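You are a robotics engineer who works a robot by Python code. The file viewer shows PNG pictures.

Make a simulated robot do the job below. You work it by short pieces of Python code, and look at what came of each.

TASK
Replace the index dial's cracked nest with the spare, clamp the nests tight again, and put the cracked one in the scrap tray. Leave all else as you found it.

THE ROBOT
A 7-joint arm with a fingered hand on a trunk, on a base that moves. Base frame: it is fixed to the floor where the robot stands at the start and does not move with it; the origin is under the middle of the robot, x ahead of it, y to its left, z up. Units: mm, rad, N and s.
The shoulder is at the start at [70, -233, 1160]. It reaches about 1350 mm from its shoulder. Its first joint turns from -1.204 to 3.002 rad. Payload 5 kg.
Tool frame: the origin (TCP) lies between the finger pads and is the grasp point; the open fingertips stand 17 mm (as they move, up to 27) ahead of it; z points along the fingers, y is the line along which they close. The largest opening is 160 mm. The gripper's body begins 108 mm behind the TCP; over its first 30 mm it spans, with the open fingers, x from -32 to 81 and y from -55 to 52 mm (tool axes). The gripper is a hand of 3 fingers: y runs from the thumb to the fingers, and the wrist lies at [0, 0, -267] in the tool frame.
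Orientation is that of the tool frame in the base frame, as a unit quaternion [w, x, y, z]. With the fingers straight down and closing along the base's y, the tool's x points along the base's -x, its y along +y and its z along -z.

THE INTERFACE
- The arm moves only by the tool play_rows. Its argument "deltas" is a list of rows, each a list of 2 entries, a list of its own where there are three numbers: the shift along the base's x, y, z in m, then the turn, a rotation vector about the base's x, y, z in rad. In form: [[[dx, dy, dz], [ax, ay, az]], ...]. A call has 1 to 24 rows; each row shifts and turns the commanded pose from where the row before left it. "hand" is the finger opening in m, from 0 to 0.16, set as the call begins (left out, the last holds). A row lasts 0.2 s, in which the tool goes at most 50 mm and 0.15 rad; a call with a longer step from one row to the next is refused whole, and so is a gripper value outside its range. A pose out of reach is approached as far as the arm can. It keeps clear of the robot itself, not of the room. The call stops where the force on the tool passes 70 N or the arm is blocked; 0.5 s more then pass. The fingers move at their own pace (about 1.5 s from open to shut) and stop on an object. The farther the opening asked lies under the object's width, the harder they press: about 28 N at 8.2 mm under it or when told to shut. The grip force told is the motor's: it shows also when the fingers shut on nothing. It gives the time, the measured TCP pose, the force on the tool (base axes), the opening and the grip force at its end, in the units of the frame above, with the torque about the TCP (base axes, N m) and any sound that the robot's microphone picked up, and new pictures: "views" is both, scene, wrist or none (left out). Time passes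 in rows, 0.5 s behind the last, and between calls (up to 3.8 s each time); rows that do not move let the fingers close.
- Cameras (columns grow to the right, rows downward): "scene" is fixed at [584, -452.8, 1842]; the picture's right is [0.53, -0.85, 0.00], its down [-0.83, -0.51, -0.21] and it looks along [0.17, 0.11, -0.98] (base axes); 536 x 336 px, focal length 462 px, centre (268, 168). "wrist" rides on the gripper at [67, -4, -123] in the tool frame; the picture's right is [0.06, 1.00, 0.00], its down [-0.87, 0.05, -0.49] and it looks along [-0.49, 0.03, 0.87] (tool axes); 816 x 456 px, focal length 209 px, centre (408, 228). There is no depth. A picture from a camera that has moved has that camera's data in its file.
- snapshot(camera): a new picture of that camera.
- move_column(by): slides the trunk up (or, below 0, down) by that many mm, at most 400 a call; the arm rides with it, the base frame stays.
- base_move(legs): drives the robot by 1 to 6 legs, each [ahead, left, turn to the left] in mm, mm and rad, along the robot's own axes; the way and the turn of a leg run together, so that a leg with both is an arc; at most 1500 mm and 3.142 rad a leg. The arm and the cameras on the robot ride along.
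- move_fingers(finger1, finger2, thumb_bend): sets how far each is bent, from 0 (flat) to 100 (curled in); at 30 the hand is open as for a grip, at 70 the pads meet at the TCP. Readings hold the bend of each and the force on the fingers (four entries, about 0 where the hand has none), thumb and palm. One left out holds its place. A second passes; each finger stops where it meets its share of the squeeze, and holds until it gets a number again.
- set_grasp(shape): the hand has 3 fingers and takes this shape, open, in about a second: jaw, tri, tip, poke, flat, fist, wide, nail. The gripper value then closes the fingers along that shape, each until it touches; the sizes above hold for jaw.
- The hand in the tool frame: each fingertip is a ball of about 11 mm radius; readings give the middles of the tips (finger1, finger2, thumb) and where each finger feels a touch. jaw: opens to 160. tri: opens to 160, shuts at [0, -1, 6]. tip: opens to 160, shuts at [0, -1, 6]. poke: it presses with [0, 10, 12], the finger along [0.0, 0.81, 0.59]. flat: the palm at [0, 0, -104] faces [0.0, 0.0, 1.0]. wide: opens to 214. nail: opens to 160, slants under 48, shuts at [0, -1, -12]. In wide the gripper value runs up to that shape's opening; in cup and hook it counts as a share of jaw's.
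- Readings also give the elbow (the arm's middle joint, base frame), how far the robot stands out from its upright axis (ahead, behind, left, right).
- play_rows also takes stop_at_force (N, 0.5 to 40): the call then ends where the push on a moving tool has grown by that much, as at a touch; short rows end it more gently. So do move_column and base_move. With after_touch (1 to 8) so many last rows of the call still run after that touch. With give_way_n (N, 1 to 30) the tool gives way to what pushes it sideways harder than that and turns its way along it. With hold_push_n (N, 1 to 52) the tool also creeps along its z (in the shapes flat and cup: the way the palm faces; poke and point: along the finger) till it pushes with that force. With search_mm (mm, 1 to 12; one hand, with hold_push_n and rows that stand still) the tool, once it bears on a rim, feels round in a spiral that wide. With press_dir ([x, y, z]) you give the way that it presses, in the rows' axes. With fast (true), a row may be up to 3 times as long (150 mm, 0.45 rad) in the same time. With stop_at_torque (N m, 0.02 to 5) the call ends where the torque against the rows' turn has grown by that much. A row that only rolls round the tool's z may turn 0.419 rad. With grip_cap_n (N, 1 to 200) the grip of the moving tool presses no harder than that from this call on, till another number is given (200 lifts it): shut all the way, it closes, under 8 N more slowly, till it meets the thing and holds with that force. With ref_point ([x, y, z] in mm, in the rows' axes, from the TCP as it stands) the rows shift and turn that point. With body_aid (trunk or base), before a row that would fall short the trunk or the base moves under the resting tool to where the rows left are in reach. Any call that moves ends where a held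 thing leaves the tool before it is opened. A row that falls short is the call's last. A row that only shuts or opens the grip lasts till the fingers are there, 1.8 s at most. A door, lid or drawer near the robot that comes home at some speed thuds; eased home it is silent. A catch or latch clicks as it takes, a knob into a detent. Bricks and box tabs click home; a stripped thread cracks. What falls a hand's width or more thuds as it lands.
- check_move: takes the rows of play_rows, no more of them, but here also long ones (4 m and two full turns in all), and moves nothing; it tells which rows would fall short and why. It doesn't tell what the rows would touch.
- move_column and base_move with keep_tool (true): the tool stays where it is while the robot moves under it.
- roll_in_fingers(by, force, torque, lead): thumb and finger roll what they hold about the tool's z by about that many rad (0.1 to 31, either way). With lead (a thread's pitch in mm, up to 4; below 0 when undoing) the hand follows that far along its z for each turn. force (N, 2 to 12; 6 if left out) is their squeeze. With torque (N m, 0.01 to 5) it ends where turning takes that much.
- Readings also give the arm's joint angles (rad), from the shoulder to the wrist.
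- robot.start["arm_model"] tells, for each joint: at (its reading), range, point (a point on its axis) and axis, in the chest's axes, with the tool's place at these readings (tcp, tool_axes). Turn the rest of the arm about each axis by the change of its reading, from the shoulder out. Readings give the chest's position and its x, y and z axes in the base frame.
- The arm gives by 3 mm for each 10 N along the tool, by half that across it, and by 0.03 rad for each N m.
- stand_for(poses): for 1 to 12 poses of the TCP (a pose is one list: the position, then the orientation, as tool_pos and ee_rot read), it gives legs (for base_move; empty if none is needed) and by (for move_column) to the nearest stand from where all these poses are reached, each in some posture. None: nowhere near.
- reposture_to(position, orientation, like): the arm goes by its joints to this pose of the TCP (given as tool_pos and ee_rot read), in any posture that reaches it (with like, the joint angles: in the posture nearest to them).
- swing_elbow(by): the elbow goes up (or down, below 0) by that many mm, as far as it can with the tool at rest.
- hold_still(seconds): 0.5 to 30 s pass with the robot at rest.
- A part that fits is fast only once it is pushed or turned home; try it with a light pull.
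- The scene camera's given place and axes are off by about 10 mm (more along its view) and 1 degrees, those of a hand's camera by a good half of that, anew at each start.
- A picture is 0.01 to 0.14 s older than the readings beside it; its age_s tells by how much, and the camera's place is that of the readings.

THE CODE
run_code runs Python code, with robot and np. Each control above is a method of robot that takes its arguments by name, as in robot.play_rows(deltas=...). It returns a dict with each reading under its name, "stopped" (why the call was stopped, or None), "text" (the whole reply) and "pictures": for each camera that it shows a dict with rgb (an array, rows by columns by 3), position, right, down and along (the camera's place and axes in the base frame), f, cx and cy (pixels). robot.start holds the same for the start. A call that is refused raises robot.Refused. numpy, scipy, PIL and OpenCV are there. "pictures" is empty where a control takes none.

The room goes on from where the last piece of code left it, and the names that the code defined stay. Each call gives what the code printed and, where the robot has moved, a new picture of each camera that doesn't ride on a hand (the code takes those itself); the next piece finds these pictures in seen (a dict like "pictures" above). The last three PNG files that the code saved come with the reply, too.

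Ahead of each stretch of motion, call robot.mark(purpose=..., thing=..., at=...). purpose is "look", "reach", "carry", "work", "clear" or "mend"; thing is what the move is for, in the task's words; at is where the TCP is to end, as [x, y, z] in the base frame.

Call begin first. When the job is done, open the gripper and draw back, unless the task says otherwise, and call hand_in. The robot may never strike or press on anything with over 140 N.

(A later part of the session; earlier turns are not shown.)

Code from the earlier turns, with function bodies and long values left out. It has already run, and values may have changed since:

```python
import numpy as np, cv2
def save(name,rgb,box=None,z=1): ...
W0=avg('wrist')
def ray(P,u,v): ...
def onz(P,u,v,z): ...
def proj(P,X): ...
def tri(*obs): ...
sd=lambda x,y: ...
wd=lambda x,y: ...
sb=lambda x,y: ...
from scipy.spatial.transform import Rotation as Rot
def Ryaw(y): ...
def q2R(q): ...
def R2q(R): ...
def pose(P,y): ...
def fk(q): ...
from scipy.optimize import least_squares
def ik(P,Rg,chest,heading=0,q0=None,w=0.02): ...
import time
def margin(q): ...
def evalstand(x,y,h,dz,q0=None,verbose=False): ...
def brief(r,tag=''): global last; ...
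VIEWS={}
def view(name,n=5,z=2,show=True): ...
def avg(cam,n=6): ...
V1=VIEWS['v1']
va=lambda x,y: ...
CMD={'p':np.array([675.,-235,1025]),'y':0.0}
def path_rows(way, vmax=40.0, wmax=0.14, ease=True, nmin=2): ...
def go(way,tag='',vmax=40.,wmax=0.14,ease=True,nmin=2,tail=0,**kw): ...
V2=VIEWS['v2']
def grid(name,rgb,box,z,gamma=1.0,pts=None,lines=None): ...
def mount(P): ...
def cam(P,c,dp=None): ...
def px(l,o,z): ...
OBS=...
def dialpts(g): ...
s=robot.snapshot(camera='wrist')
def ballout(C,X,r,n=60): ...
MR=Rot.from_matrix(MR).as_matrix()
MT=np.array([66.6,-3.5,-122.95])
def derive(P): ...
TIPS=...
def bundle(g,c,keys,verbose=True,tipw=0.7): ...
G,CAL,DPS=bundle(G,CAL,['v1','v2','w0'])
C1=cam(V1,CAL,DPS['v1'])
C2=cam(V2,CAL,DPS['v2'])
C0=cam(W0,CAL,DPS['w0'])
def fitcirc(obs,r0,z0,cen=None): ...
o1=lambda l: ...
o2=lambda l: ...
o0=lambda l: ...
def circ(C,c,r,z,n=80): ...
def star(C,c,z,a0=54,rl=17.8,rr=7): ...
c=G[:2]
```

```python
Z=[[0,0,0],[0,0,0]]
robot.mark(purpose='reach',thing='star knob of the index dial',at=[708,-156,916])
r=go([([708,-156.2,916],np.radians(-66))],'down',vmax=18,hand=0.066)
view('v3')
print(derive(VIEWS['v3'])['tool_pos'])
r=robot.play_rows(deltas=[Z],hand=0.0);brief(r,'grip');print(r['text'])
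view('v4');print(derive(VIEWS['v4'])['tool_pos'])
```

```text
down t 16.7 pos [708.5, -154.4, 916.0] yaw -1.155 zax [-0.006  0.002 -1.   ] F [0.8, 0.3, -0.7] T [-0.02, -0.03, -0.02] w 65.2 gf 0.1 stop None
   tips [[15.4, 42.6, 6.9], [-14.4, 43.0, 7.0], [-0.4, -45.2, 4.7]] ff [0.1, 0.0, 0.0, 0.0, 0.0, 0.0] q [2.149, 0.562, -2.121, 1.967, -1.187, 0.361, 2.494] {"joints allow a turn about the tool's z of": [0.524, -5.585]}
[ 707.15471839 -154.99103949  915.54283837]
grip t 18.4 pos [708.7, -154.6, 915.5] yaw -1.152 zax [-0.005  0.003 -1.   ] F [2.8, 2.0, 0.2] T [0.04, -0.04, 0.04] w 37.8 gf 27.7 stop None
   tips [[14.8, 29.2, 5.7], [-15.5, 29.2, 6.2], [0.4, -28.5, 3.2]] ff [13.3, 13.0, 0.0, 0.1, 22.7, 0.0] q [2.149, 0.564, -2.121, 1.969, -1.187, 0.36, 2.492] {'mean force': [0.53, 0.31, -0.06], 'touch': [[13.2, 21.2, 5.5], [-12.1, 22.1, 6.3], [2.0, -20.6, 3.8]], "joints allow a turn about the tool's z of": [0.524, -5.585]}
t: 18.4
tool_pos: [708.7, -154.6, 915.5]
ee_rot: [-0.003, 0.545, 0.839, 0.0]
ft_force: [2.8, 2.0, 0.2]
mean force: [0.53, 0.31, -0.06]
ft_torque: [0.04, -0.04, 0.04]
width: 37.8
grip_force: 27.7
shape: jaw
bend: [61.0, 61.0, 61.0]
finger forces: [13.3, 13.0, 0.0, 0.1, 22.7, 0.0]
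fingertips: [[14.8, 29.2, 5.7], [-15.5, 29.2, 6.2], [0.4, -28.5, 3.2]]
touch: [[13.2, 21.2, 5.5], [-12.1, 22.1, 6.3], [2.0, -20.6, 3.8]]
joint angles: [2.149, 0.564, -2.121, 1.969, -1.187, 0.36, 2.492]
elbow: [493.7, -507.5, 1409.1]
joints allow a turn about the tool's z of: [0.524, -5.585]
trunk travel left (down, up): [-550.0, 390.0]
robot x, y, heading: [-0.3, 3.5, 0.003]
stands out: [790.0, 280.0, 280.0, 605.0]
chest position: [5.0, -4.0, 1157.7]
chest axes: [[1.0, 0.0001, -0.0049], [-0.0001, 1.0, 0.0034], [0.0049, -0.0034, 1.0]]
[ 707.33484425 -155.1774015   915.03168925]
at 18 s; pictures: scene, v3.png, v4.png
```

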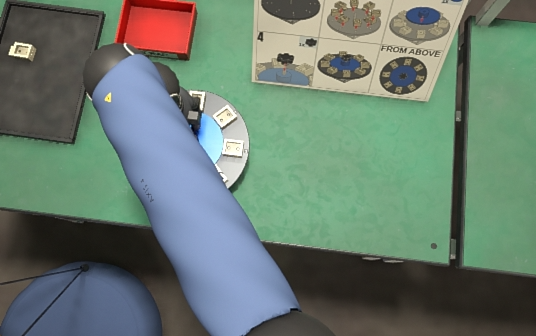

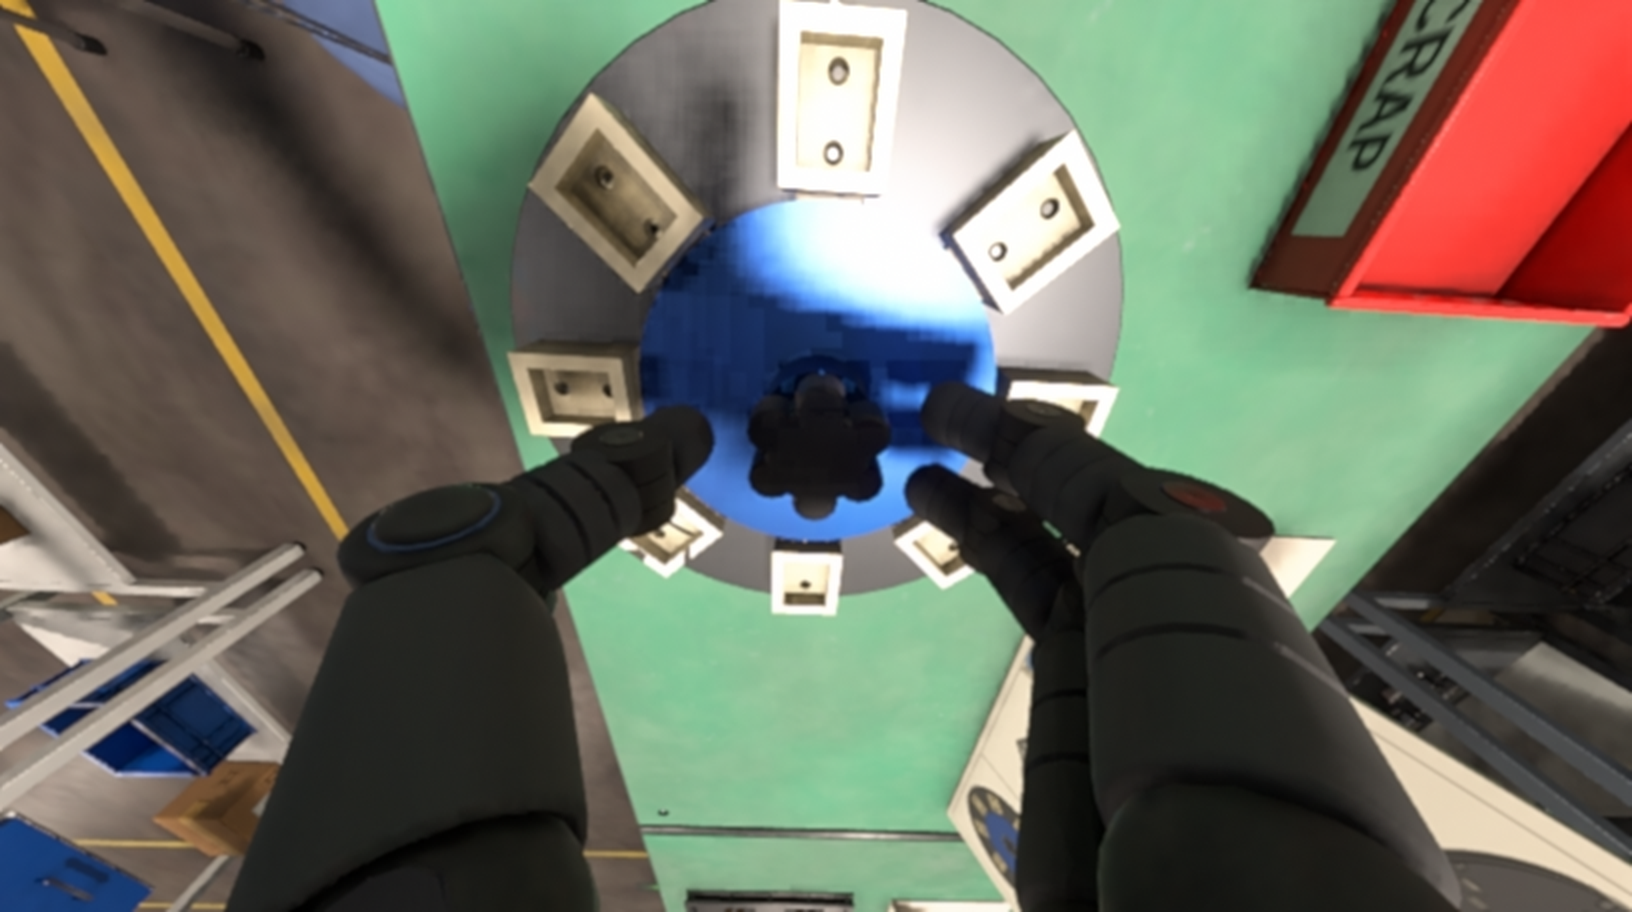

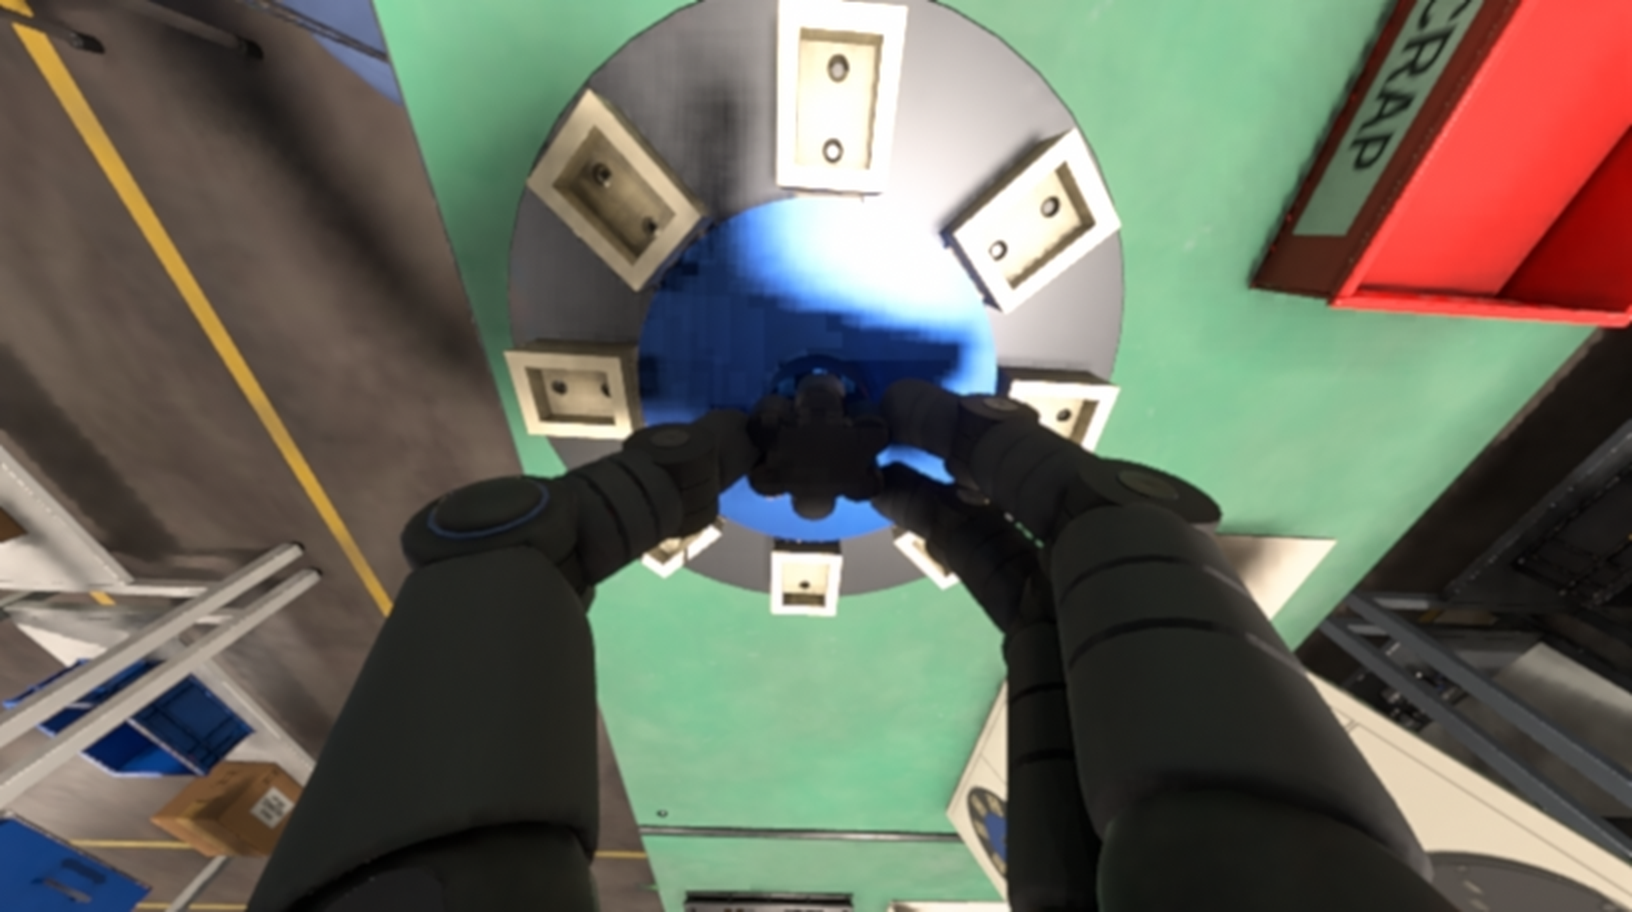

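```python
robot.mark(purpose='work',thing='star knob: unscrew',at=[708,-156,916])
def turn(a,n,dz=0,tag='turn',tail=0,**kw):
    rows=[[[0,0,dz/n/1000],[0,0,a/n]] for _ in range(n)]+[Z]*tail
    r=robot.play_rows(deltas=rows,**kw);CMD['y']+=a;CMD['p'][2]+=dz;brief(r,tag)
    if r['stopped']: print(r['text'])
    return r
r=turn(0.10,2,stop_at_torque=2.5)
view('v5',show=False)
grid('a.png',VIEWS['v5']['rgb'],(240,0,580,320),4,0.6)
```

```text
turn t 19.2 pos [709.7, -155.6, 916.2] yaw -1.050 zax [ 0.001 -0.003 -1.   ] F [-1.3, 1.0, -0.1] T [0.02, 0.01, -0.07] w 36.9 gf 28.6 stop None
   tips [[14.8, 29.2, 5.7], [-15.5, 29.2, 6.2], [0.4, -28.5, 3.2]] ff [13.2, 13.3, 0.1, 0.0, 25.9, 0.1] q [2.15, 0.56, -2.124, 1.97, -1.183, 0.354, 2.395] {'touch': [[12.1, 22.4, 6.4], [-13.2, 22.0, 6.3], [1.2, -22.2, 4.4]], "joints allow a turn about the tool's z of": [0.524, -5.411]}
at 19 s; pictures: scene, a.png
```

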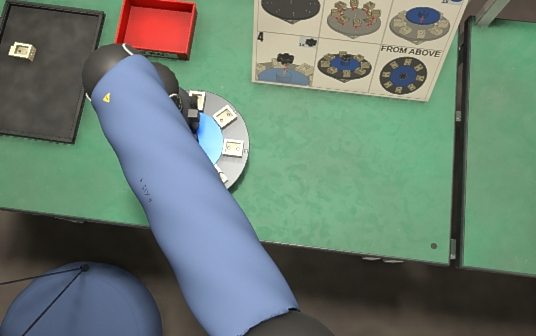

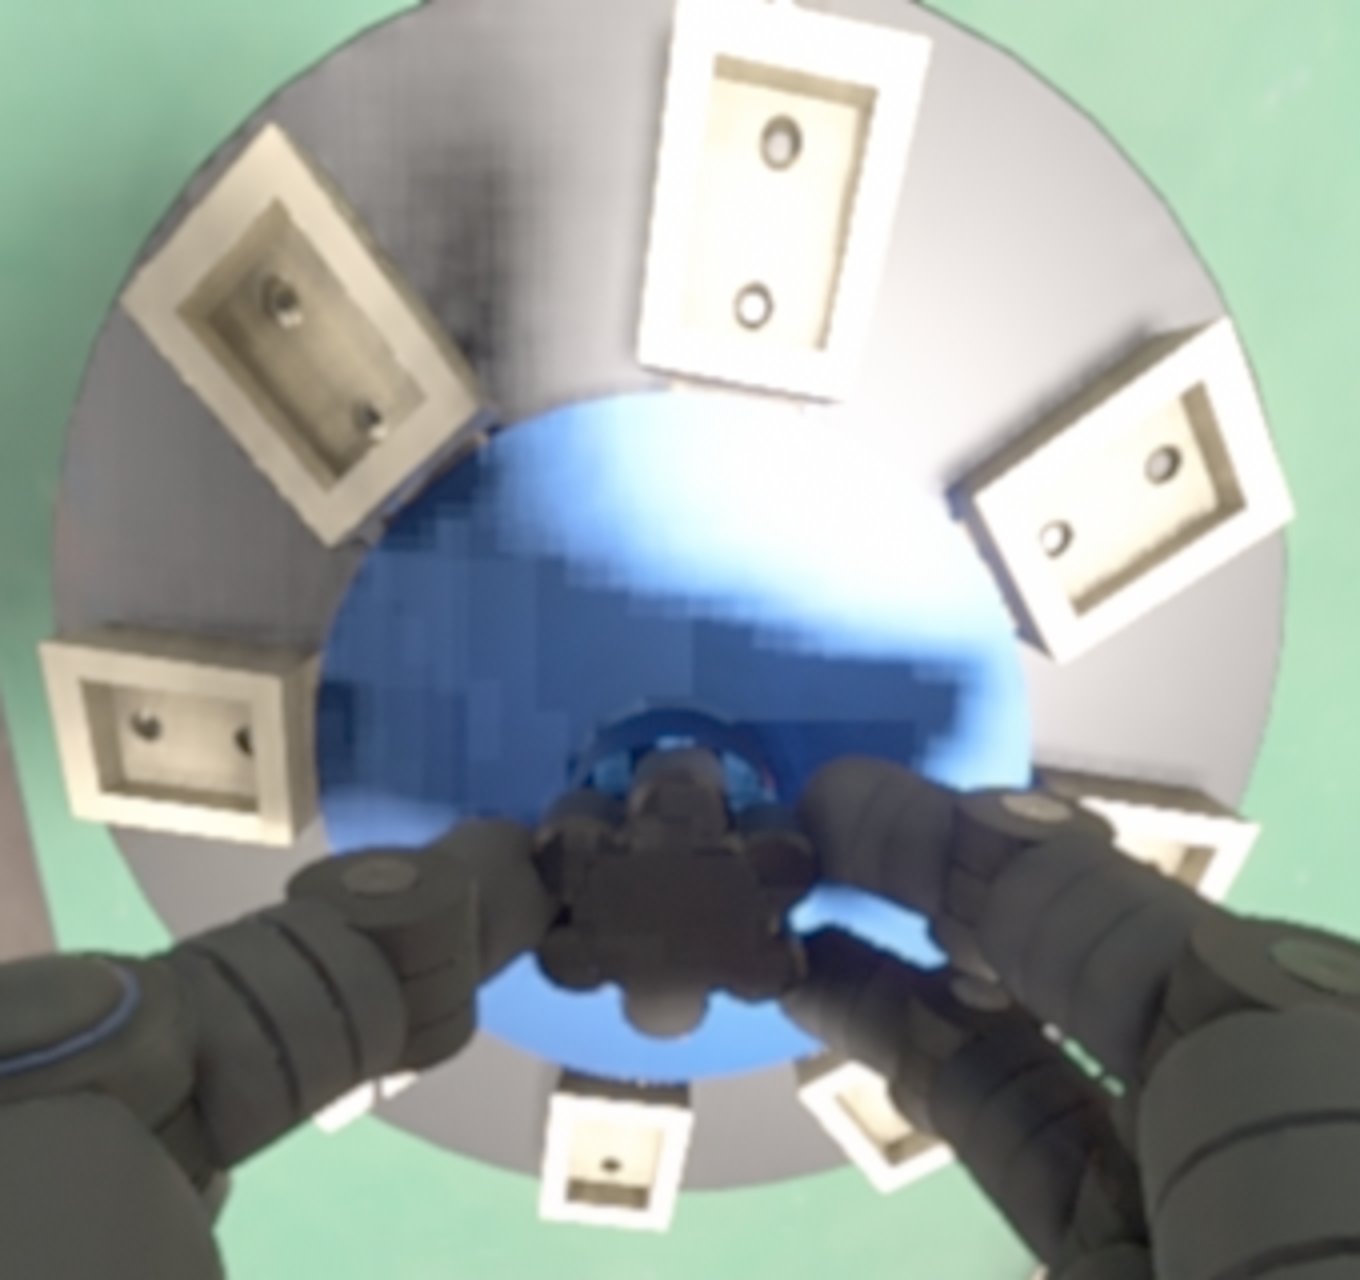

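```python
r=turn(np.pi-0.10,8,hold_push_n=2,press_dir=[0,0,1])
print(r['text'])
view('v6',show=False);print(derive(VIEWS['v6'])['tool_pos'])
grid('a.png',VIEWS['v6']['rgb'],(240,0,580,320),4,0.8)
```

```text
turn t 22.1 pos [708.5, -156.0, 916.3] yaw 1.993 zax [ 0. -0. -1.] F [-0.8, 4.0, -0.7] T [0.0, 0.02, -0.03] w 36.5 gf 28.1 stop None
   tips [[14.6, 28.7, 6.5], [-15.5, 29.2, 6.2], [0.4, -28.5, 3.2]] ff [12.5, 13.7, 0.0, 0.0, 27.2, 0.1] q [2.25, 0.504, -2.274, 1.981, -1.04, 0.403, -0.616] {'touch': [[12.1, 22.6, 7.2], [-13.1, 21.5, 6.8], [0.8, -22.0, 4.4]], "joints allow a turn about the tool's z of": [3.665, -2.443]}
t: 22.1
tool_pos: [708.5, -156.0, 916.3]
ee_rot: [0.0, 0.839, -0.543, 0.0]
ft_force: [-0.8, 4.0, -0.7]
ft_torque: [0.0, 0.02, -0.03]
width: 36.5
grip_force: 28.1
shape: jaw
bend: [61.0, 61.0, 61.0]
finger forces: [12.5, 13.7, 0.0, 0.0, 27.2, 0.1]
fingertips: [[14.6, 28.7, 6.5], [-15.5, 29.2, 6.2], [0.4, -28.5, 3.2]]
touch: [[12.1, 22.6, 7.2], [-13.1, 21.5, 6.8], [0.8, -22.0, 4.4]]
joint angles: [2.25, 0.504, -2.274, 1.981, -1.04, 0.403, -0.616]
elbow: [479.7, -477.9, 1459.7]
joints allow a turn about the tool's z of: [3.665, -2.443]
trunk travel left (down, up): [-550.0, 390.0]
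robot x, y, heading: [-0.3, 3.5, 0.003]
stands out: [789.0, 280.0, 280.0, 580.0]
chest position: [4.8, -3.6, 1157.8]
chest axes: [[1.0, 0.0001, -0.0047], [-0.0001, 1.0, 0.0031], [0.0047, -0.0031, 1.0]]
[ 709.869764   -155.3448254   914.96442608]
at 22 s; pictures: scene, a.png
```

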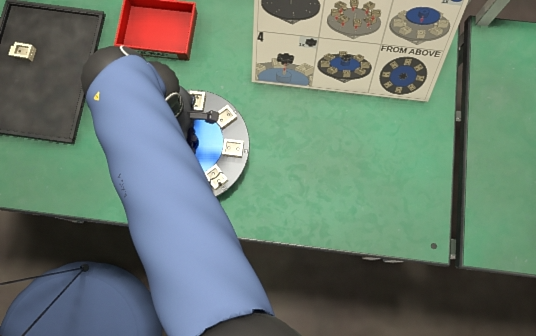

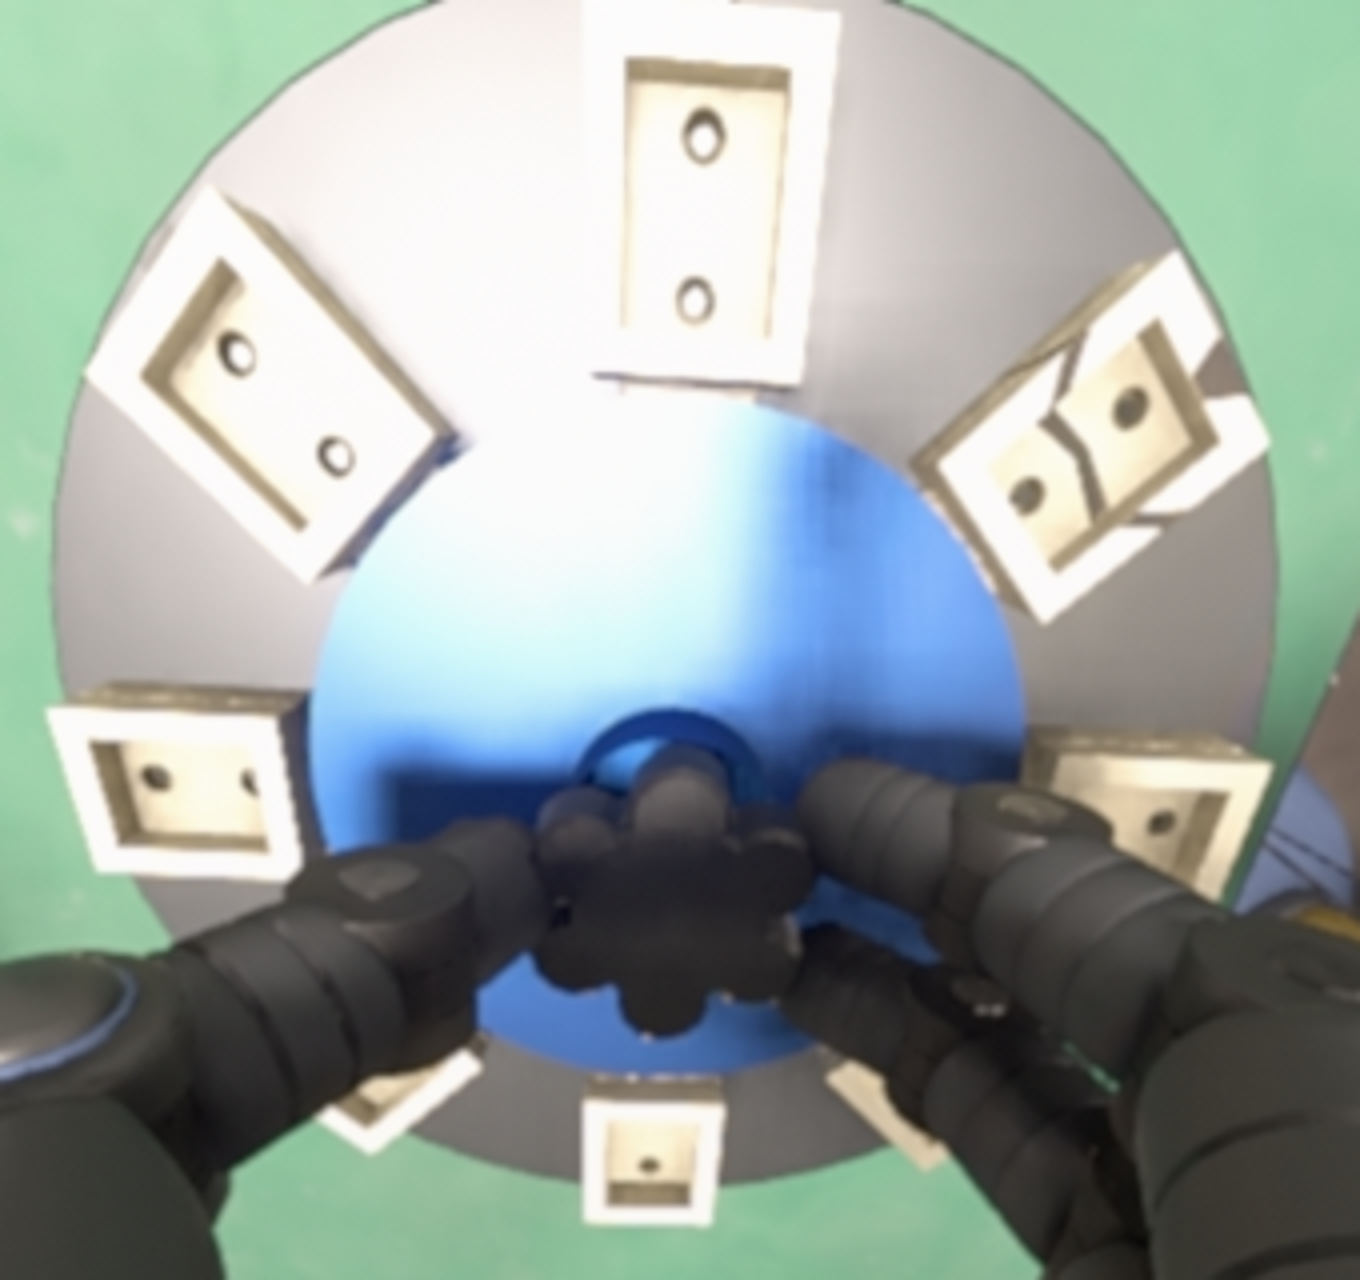

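```python
KN={'turned':np.pi}
rows=[[[0,0.0003/6,0],[0,0,np.radians(120)/6]] for _ in range(6)]
r=robot.play_rows(deltas=rows,hold_push_n=2,press_dir=[0,0,1]);CMD['y']+=np.radians(120);CMD['p'][1]+=0.3;brief(r,'stroke1 end')
KN['turned']+=np.radians(120)
view('v7',show=False);print(derive(VIEWS['v7'])['tool_pos'])
if r['tool_pos'][2]<920 and not r['stopped']:
    a=np.radians(300)
    rows=[Z,Z]+[[[0,0,0],[0,0,-a/13]] for _ in range(13)]
    r=robot.play_rows(deltas=rows,hand=0.064);CMD['y']-=a;brief(r,'wind back')
    view('v8',show=False);print(derive(VIEWS['v8'])['tool_pos'])
    grid('a.png',VIEWS['v8']['rgb'],(240,0,580,320),4,0.6)
```

```text
stroke1 end t 24.3 pos [709.9, -155.4, 916.8] yaw -2.192 zax [-0.005  0.002 -1.   ] F [1.4, 3.2, -0.4] T [0.04, -0.03, -0.03] w 35.8 gf 28.1 stop None
   tips [[14.8, 27.8, 7.0], [-14.6, 28.4, 6.0], [-0.5, -30.0, 4.1]] ff [13.5, 13.1, 0.0, 0.1, 28.0, 0.1] q [2.342, 0.429, -2.424, 1.991, -0.874, 0.449, -2.674] {'touch': [[11.8, 21.1, 6.9], [-12.9, 20.3, 5.1], [1.4, -22.3, 4.1]], "joints allow a turn about the tool's z of": [5.76, -0.349]}
[ 709.56226227 -154.6344041   917.07619987]
wind back t 29.5 pos [710.0, -156.4, 919.3] yaw -1.153 zax [ 0.002 -0.001 -1.   ] F [0.8, 0.9, 0.2] T [0.0, -0.02, 0.0] w 63.1 gf 0.0 stop None
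   tips [[14.5, 42.8, 7.4], [-13.9, 42.4, 7.0], [0.3, -44.5, 5.3]] ff [0.0, 0.0, 0.0, 0.1, 0.0, 0.0] q [2.044, 0.609, -1.957, 1.958, -1.332, 0.309, 2.464] {"joints allow a turn about the tool's z of": [0.524, -5.585]}
[ 708.44613234 -156.31304784  918.79433112]
at 30 s; pictures: scene, a.png
```

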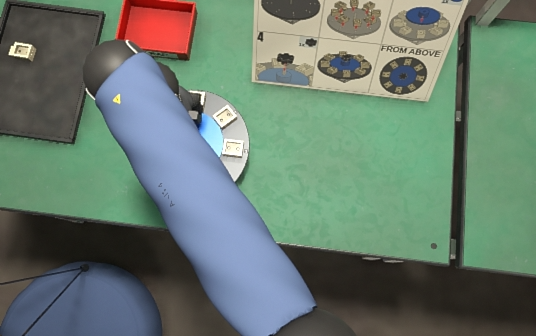

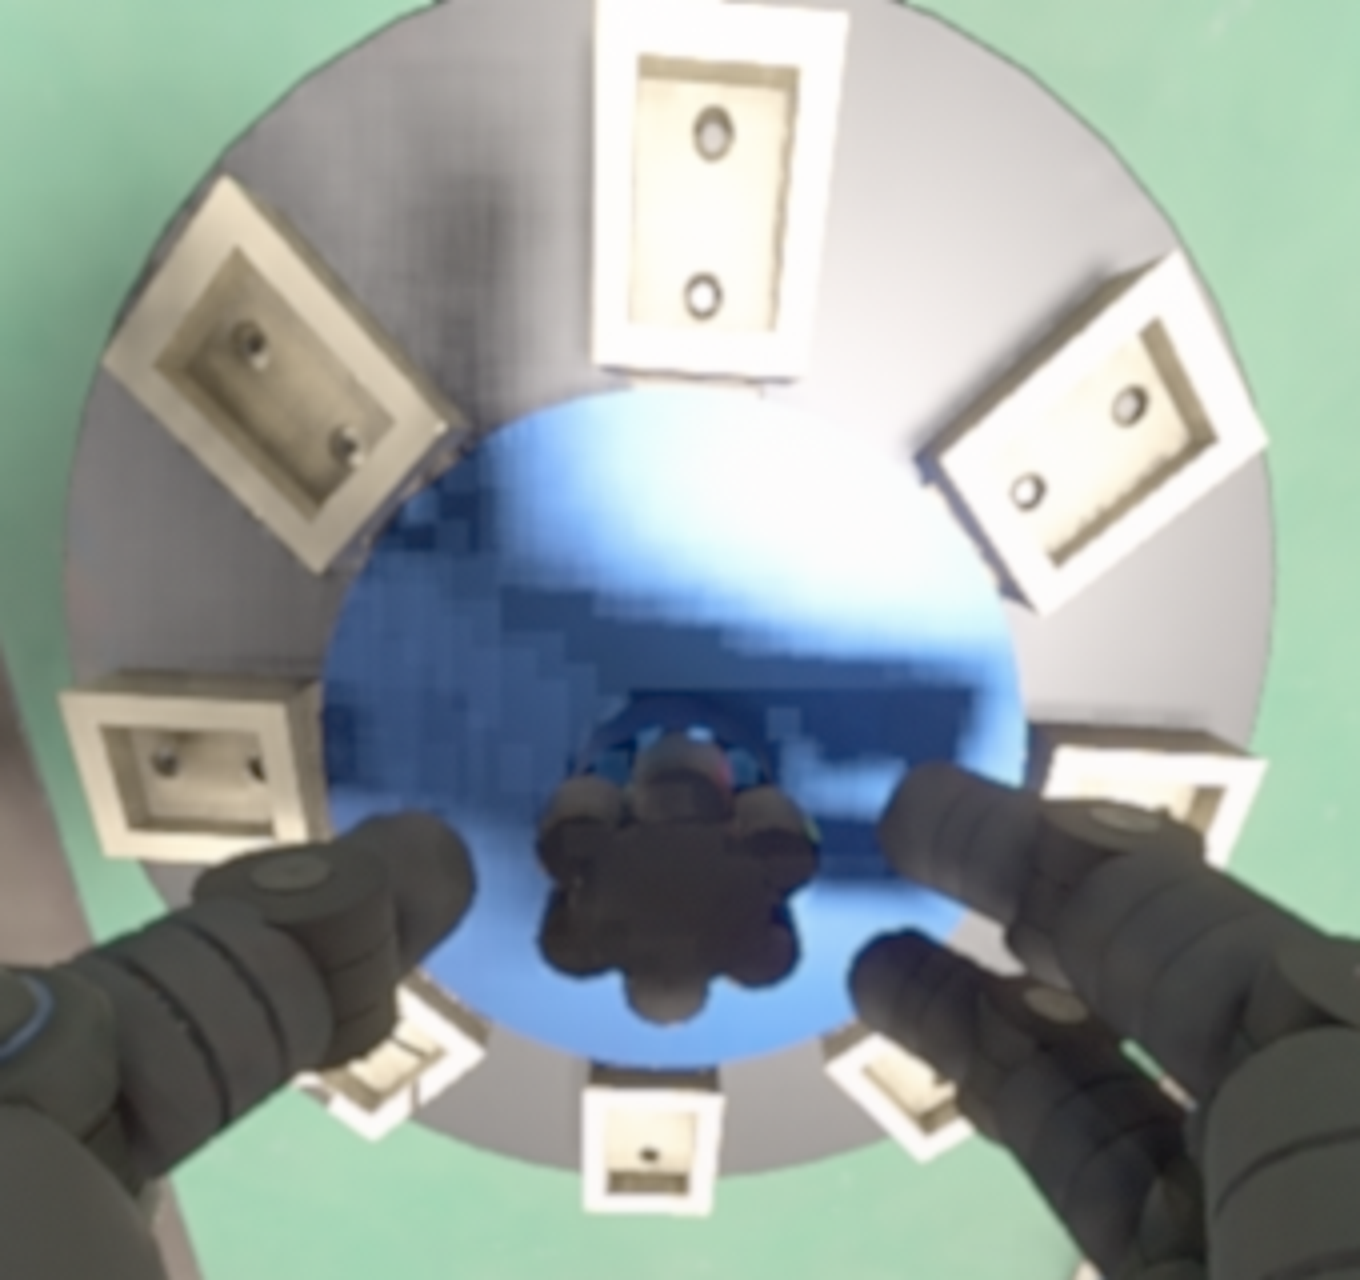

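```python
a=np.radians(300)
r=robot.play_rows(deltas=[[[-0.0003,0.0009,-0.0025],[0,0,0]],Z,Z],hand=0.0);brief(r,'grip')
view('v9',show=False);print(derive(VIEWS['v9'])['tool_pos'])
if r['grip_force']>20 and 33<r['width']<42:
    r=turn(a,13,hold_push_n=2,press_dir=[0,0,1],tag='stroke2');KN['turned']+=a
    view('v10',show=False);print(derive(VIEWS['v10'])['tool_pos'])
    grid('a.png',VIEWS['v10']['rgb'],(240,0,580,320),4,0.6)
```

```text
grip t 30.6 pos [710.1, -154.7, 916.0] yaw -1.153 zax [ 0.002 -0.001 -1.   ] F [1.0, 0.3, -0.2] T [-0.04, 0.0, 0.0] w 37.4 gf 5.3 stop None
   tips [[15.0, 29.8, 6.5], [-14.5, 29.8, 7.1], [-0.3, -31.5, 4.4]] ff [1.5, 1.6, 0.1, 0.0, 1.7, 0.0] q [2.059, 0.599, -1.99, 1.96, -1.302, 0.314, 2.473] {'mean force': [0.2, 0.13, 0.11], 'touch': [[13.0, 21.7, 6.4], [-11.3, 22.1, 7.2], [0.7, -21.6, 5.3]], "joints allow a turn about the tool's z of": [0.524, -5.585]}
[ 707.83799318 -154.92124555  916.46763538]
at 31 s; pictures: scene
```

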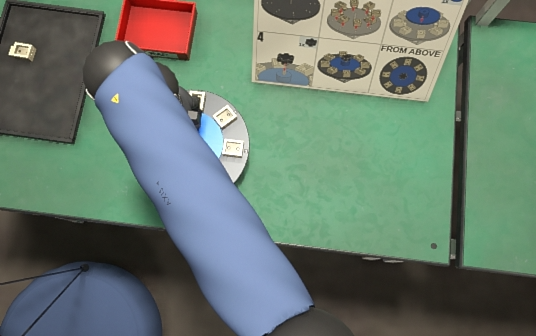

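```python
def stroke(a,tag):
    rows=[Z]+[[[0,0,0],[0,0,a/13]] for _ in range(13)]
    r=robot.play_rows(deltas=rows,hold_push_n=2,press_dir=[0,0,1]);CMD['y']+=a;KN['turned']+=a;brief(r,tag)
    return r
r=stroke(a,'stroke2')
view('v10',show=False);print(derive(VIEWS['v10'])['tool_pos'])
grid('a.png',VIEWS['v10']['rgb'],(240,0,580,320),4,0.6)
```

```text
stroke2 t 35.5 pos [707.5, -155.5, 916.9] yaw -2.196 zax [ 0.002 -0.004 -1.   ] F [5.1, 1.3, -1.2] T [0.0, -0.1, -0.01] w 37.4 gf 28.0 stop None
   tips [[14.5, 29.0, 6.2], [-14.2, 29.3, 5.6], [0.1, -29.5, 3.5]] ff [14.4, 13.8, 0.0, 0.1, 25.8, 0.1] q [2.218, 0.525, -2.222, 1.981, -1.093, 0.384, -2.719] {'touch': [[12.7, 20.7, 6.1], [-11.7, 21.1, 6.2], [-0.3, -21.8, 3.2]], "joints allow a turn about the tool's z of": [5.76, -0.349]}
[ 708.87306026 -154.14606964  916.57269758]
at 36 s; pictures: scene, a.png
```

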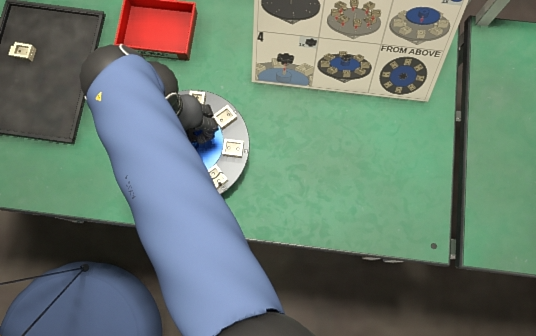

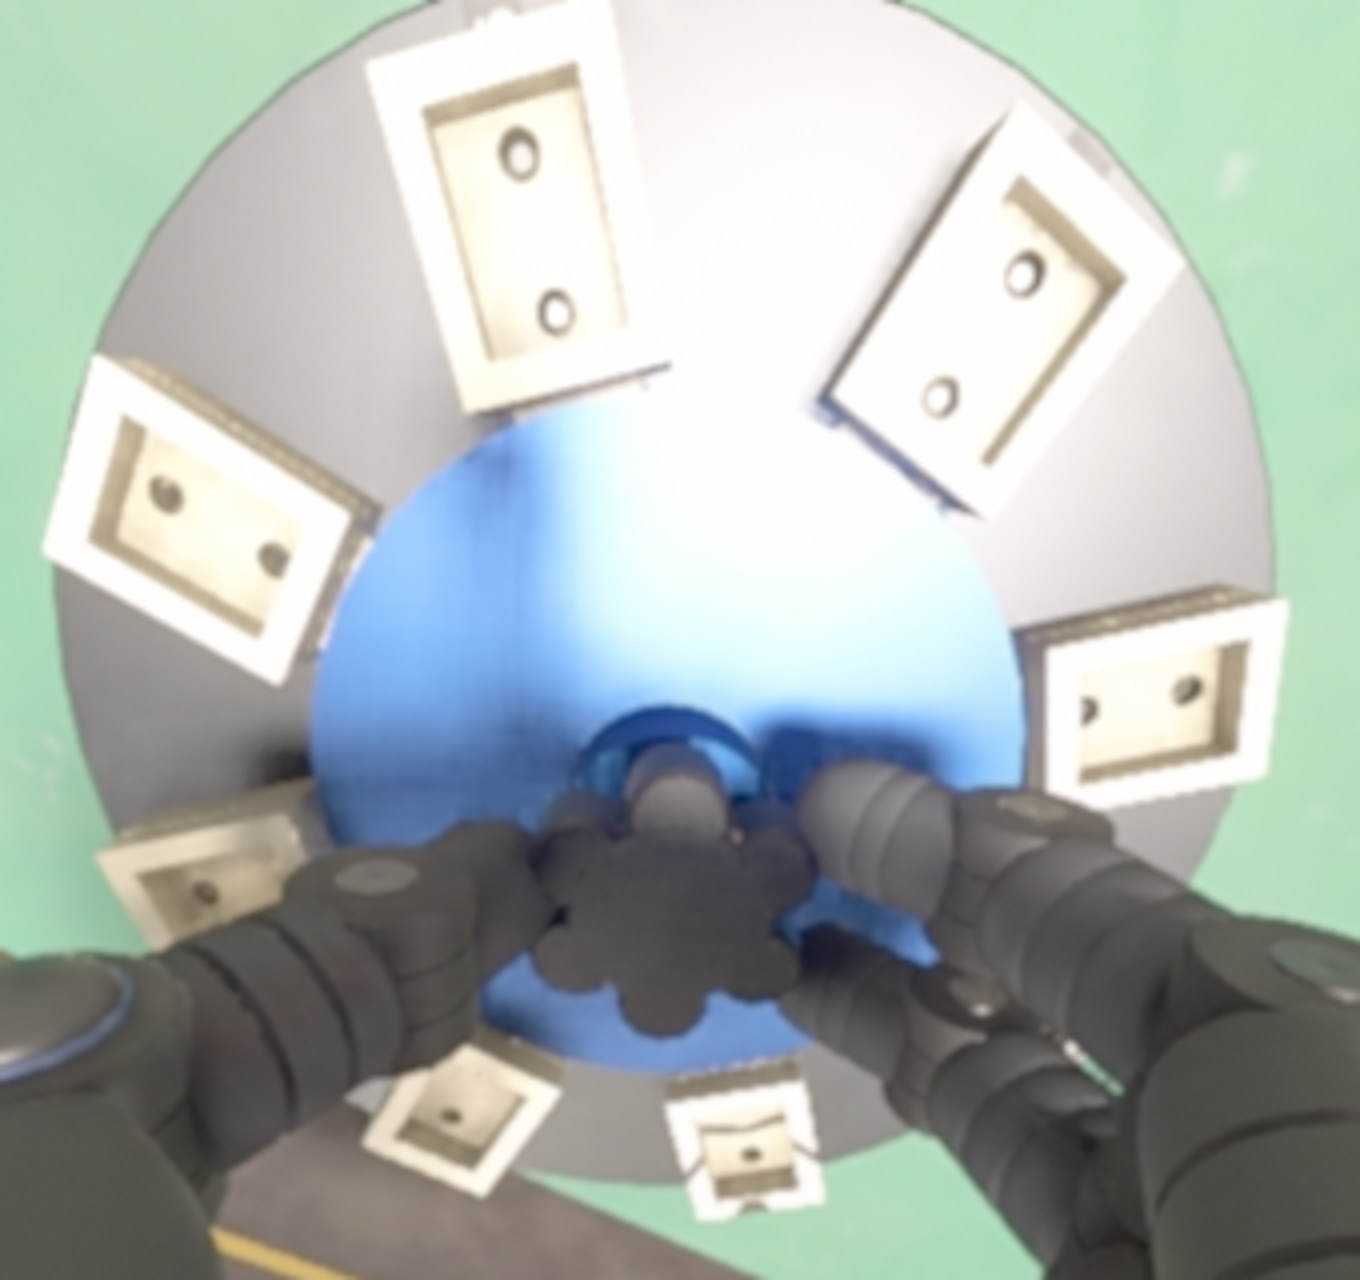

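```python
from scipy.ndimage import map_coordinates
def nest_edges(cen,a,z,L=42.5,W=34.4,wall=6.0,wallr=6.0,n=7):
    # cen: centre of top rectangle; a: outward direction. returns pts, outward (bright->dark) normals
    e=np.array([np.cos(a),np.sin(a),0]);t=np.array([-e[1],e[0],0]);c=np.array([cen[0],cen[1],z]);P=[];N=[]
    for hl,hw,sg in((L/2,W/2,1),(L/2-wallr,W/2-wall,-1)):
        for s in(-1,1):
            for u in np.linspace(-.75,.75,n):
                P.append(c+s*hl*e+u*hw*t);N.append(sg*s*e)
                P.append(c+s*hw*t+u*hl*e);N.append(sg*s*t)
    return np.array(P),np.array(N)
def dial_edges(m,skip=()):
    # m: cx,cy,th,ztop,rc,L,W,wall,wallr
    P=[];N=[]
    for k in range(8):
        if k in skip: continue
        a=m[2]+k*np.pi/4
        p,n=nest_edges(m[:2]+m[4]*np.array([np.cos(a),np.sin(a)]),a,m[3],*m[5:9]);P.append(p);N.append(n)
    return np.concatenate(P),np.concatenate(N)
def find_edges(C,P,N,rad=2.5,minc=25,minb=120):
    gray=C['rgb'][...,:2].mean(2)*0.5+C['rgb'][...,2]*0.5
    uv=proj(C,P);T=np.cross(N,[0,0,1.]);tt=proj(C,P+T*.5)-uv;nn=proj(C,P+N*.5)-uv
    n=np.stack([-tt[:,1],tt[:,0]],1);n/=np.linalg.norm(n,axis=1)[:,None];n*=np.sign((n*nn).sum(1))[:,None]
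    s=np.arange(-rad-1.5,rad+1.51,.25)
    Q=uv[:,None]+s[None,:,None]*n[:,None]
    I=map_coordinates(gray,[Q[...,1]-.5,Q[...,0]-.5],order=3,mode='nearest')
    g=I[:,:-4]-I[:,4:];sg=s[2:-2];g[:,np.abs(sg)>rad]=-1e3
    j=np.clip(g.argmax(1),1,g.shape[1]-2);i=np.arange(len(P))
    a,b,c=g[i,j-1],g[i,j],g[i,j+1]
    off=sg[j]+.25*np.clip(.5*(a-c)/(a-2*b+c-1e-9),-1,1)
    bright=I[i,np.clip(j+2-5,0,None)];dark=I[i,np.clip(j+2+5,None,len(s)-1)]
    ok=(a>-100)&(c>-100)&(b>minc*.5)&(bright>minb)&(dark>38)&(uv[:,0]>5)&(uv[:,0]<811)&(uv[:,1]>5)&(uv[:,1]<451)
    return uv+off[:,None]*n,n,ok
M=np.array([G[0],G[1],G[2],G[3],(G[4]+G[5])/2,42.5,34.4,6,6.])
def joint(keys,M,c,fixcal=False,fixM=False,skip=(),ps=1.0,iters=3,dps=None):
    dps=dps or {k:np.zeros(6) for k in keys};bias=0.2
    for it in range(iters):
        P,N=dial_edges(M,skip);E={k:find_edges(cam(VIEWS[k],c,dps[k]),P,N,rad=3 if it==0 else 1.5) for k in keys}
        M0=M.copy();c0=c.copy()
        def f(x):
            m=x[:9];cc=x[9:16];P,_=dial_edges(m,skip);res=[]
            for i,k in enumerate(keys):
                dp=x[17+6*i:23+6*i];q,n,ok=E[k]
                res.append(((((q-proj(cam(VIEWS[k],cc,dp),P))*n).sum(1)-x[16])/0.4)[ok])
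                res.append(dp/np.array([.8,.8,.8,.003,.003,.003])/ps)
            if fixcal: res.append((cc-c0)*1e5)
            else:
                for k in TIPS:
                    V=VIEWS[k];C=cam(V,cc)
                    for j,uv in TIPS[k].items():
                        X=V['tool_pos']+V['R']@V['tips'][j]
                        res.append(np.array([np.linalg.norm(np.cross(X-C['position'],ray(C,*p)[1]))-10. for p in uv])/0.9)
                res.append(cc/np.array([4,4,4,.008,.008,.008,.001]))
            if fixM: res.append((m-M0)*1e5)
            return np.concatenate(res)
        s=least_squares(f,np.r_[M,c,bias,np.concatenate([dps[k] for k in keys])],loss='soft_l1',x_scale='jac',max_nfev=25)
        M=s.x[:9];c=s.x[9:16];bias=s.x[16];dps={k:s.x[17+6*i:23+6*i] for i,k in enumerate(keys)}
    print('M',M.round(2),np.degrees(M[2]).round(2),'c',c.round(4),'bias',round(bias,2),'med',np.median(np.abs(s.fun))*.4)
    for k in keys:
        V=VIEWS[k];R=Rot.from_rotvec(dps[k][3:]).as_matrix()@V['R']
        print(k,'n',E[k][2].sum(),'tool',(V['tool_pos']+dps[k][:3]).round(2),'pic',V['tool_pos'].round(1),'read',V['read_pos'],'zax',R[:2,2].round(4),'yaw',np.arctan2(-R[1,0],-R[0,0]).round(4))
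    return M,c,dps
for k in VIEWS: derive(VIEWS[k])
t=time.time()
keys=['v1','v2','v3','v4','v5','v6','v7','v8','v9','v10']
M,CAL2,DPS=joint(keys,M,CAL);print(time.time()-t)
C=cam(VIEWS['v10'],CAL2,DPS['v10']);P,N=dial_edges(M);q,n,ok=find_edges(C,P,N,1.5)
grid('a.png',C['rgb'],(240,0,580,320),4,1,pts=proj(C,P)[ok])
```

```text
M [ 708.53 -155.18   -1.92  877.36   96.52   42.05   33.98    5.19    5.51] -109.92 c [-1.0165 -2.0532  5.173  -0.0048  0.0058 -0.0143  0.0003] bias 0.49 med 0.1276642606754333
v1 n 357 tool [ 674.78 -234.74 1025.45] pic [ 674.8 -233.9 1026. ] read [ 674.7 -234.8 1026.6] zax [-0.0057  0.0024] yaw 0.0043
v2 n 318 tool [ 711.35 -155.08  958.15] pic [ 711.7 -156.   958.2] read [ 712.3 -155.4  959.3] zax [-0.0076  0.002 ] yaw -1.1531
v3 n 302 tool [ 707.6  -154.58  915.71] pic [ 707.2 -155.   915.5] read [ 708.5 -154.4  916. ] zax [-0.0056  0.0039] yaw -1.1504
v4 n 283 tool [ 708.06 -154.92  914.93] pic [ 707.3 -155.2  915. ] read [ 708.7 -154.6  915.5] zax [-0.0055  0.0042] yaw -1.1494
v5 n 276 tool [ 708.26 -154.83  915.  ] pic [ 708.2 -155.3  915.8] read [ 709.7 -155.6  916.2] zax [-0.001   0.0016] yaw -1.0546
v6 n 279 tool [ 708.62 -155.74  916.04] pic [ 709.9 -155.3  915. ] read [ 708.5 -156.   916.3] zax [-0.0028 -0.0038] yaw 1.9833
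v7 n 292 tool [ 709.12 -155.23  916.76] pic [ 709.6 -154.6  917.1] read [ 709.9 -155.4  916.8] zax [0.0003 0.0039] yaw -2.1983
v8 n 282 tool [ 708.52 -155.75  919.02] pic [ 708.4 -156.3  918.8] read [ 710.  -156.4  919.3] zax [0.0003 0.0016] yaw -1.1507
v9 n 273 tool [ 708.3  -154.91  916.43] pic [ 707.8 -154.9  916.5] read [ 710.1 -154.7  916. ] zax [-0.0004  0.0022] yaw -1.1502
v10 n 290 tool [ 708.84 -155.18  917.24] pic [ 708.9 -154.1  916.6] read [ 707.5 -155.5  916.9] zax [ 0.0045 -0.001 ] yaw -2.2075
15.250049829483032
at 36 s; pictures: a.png
```

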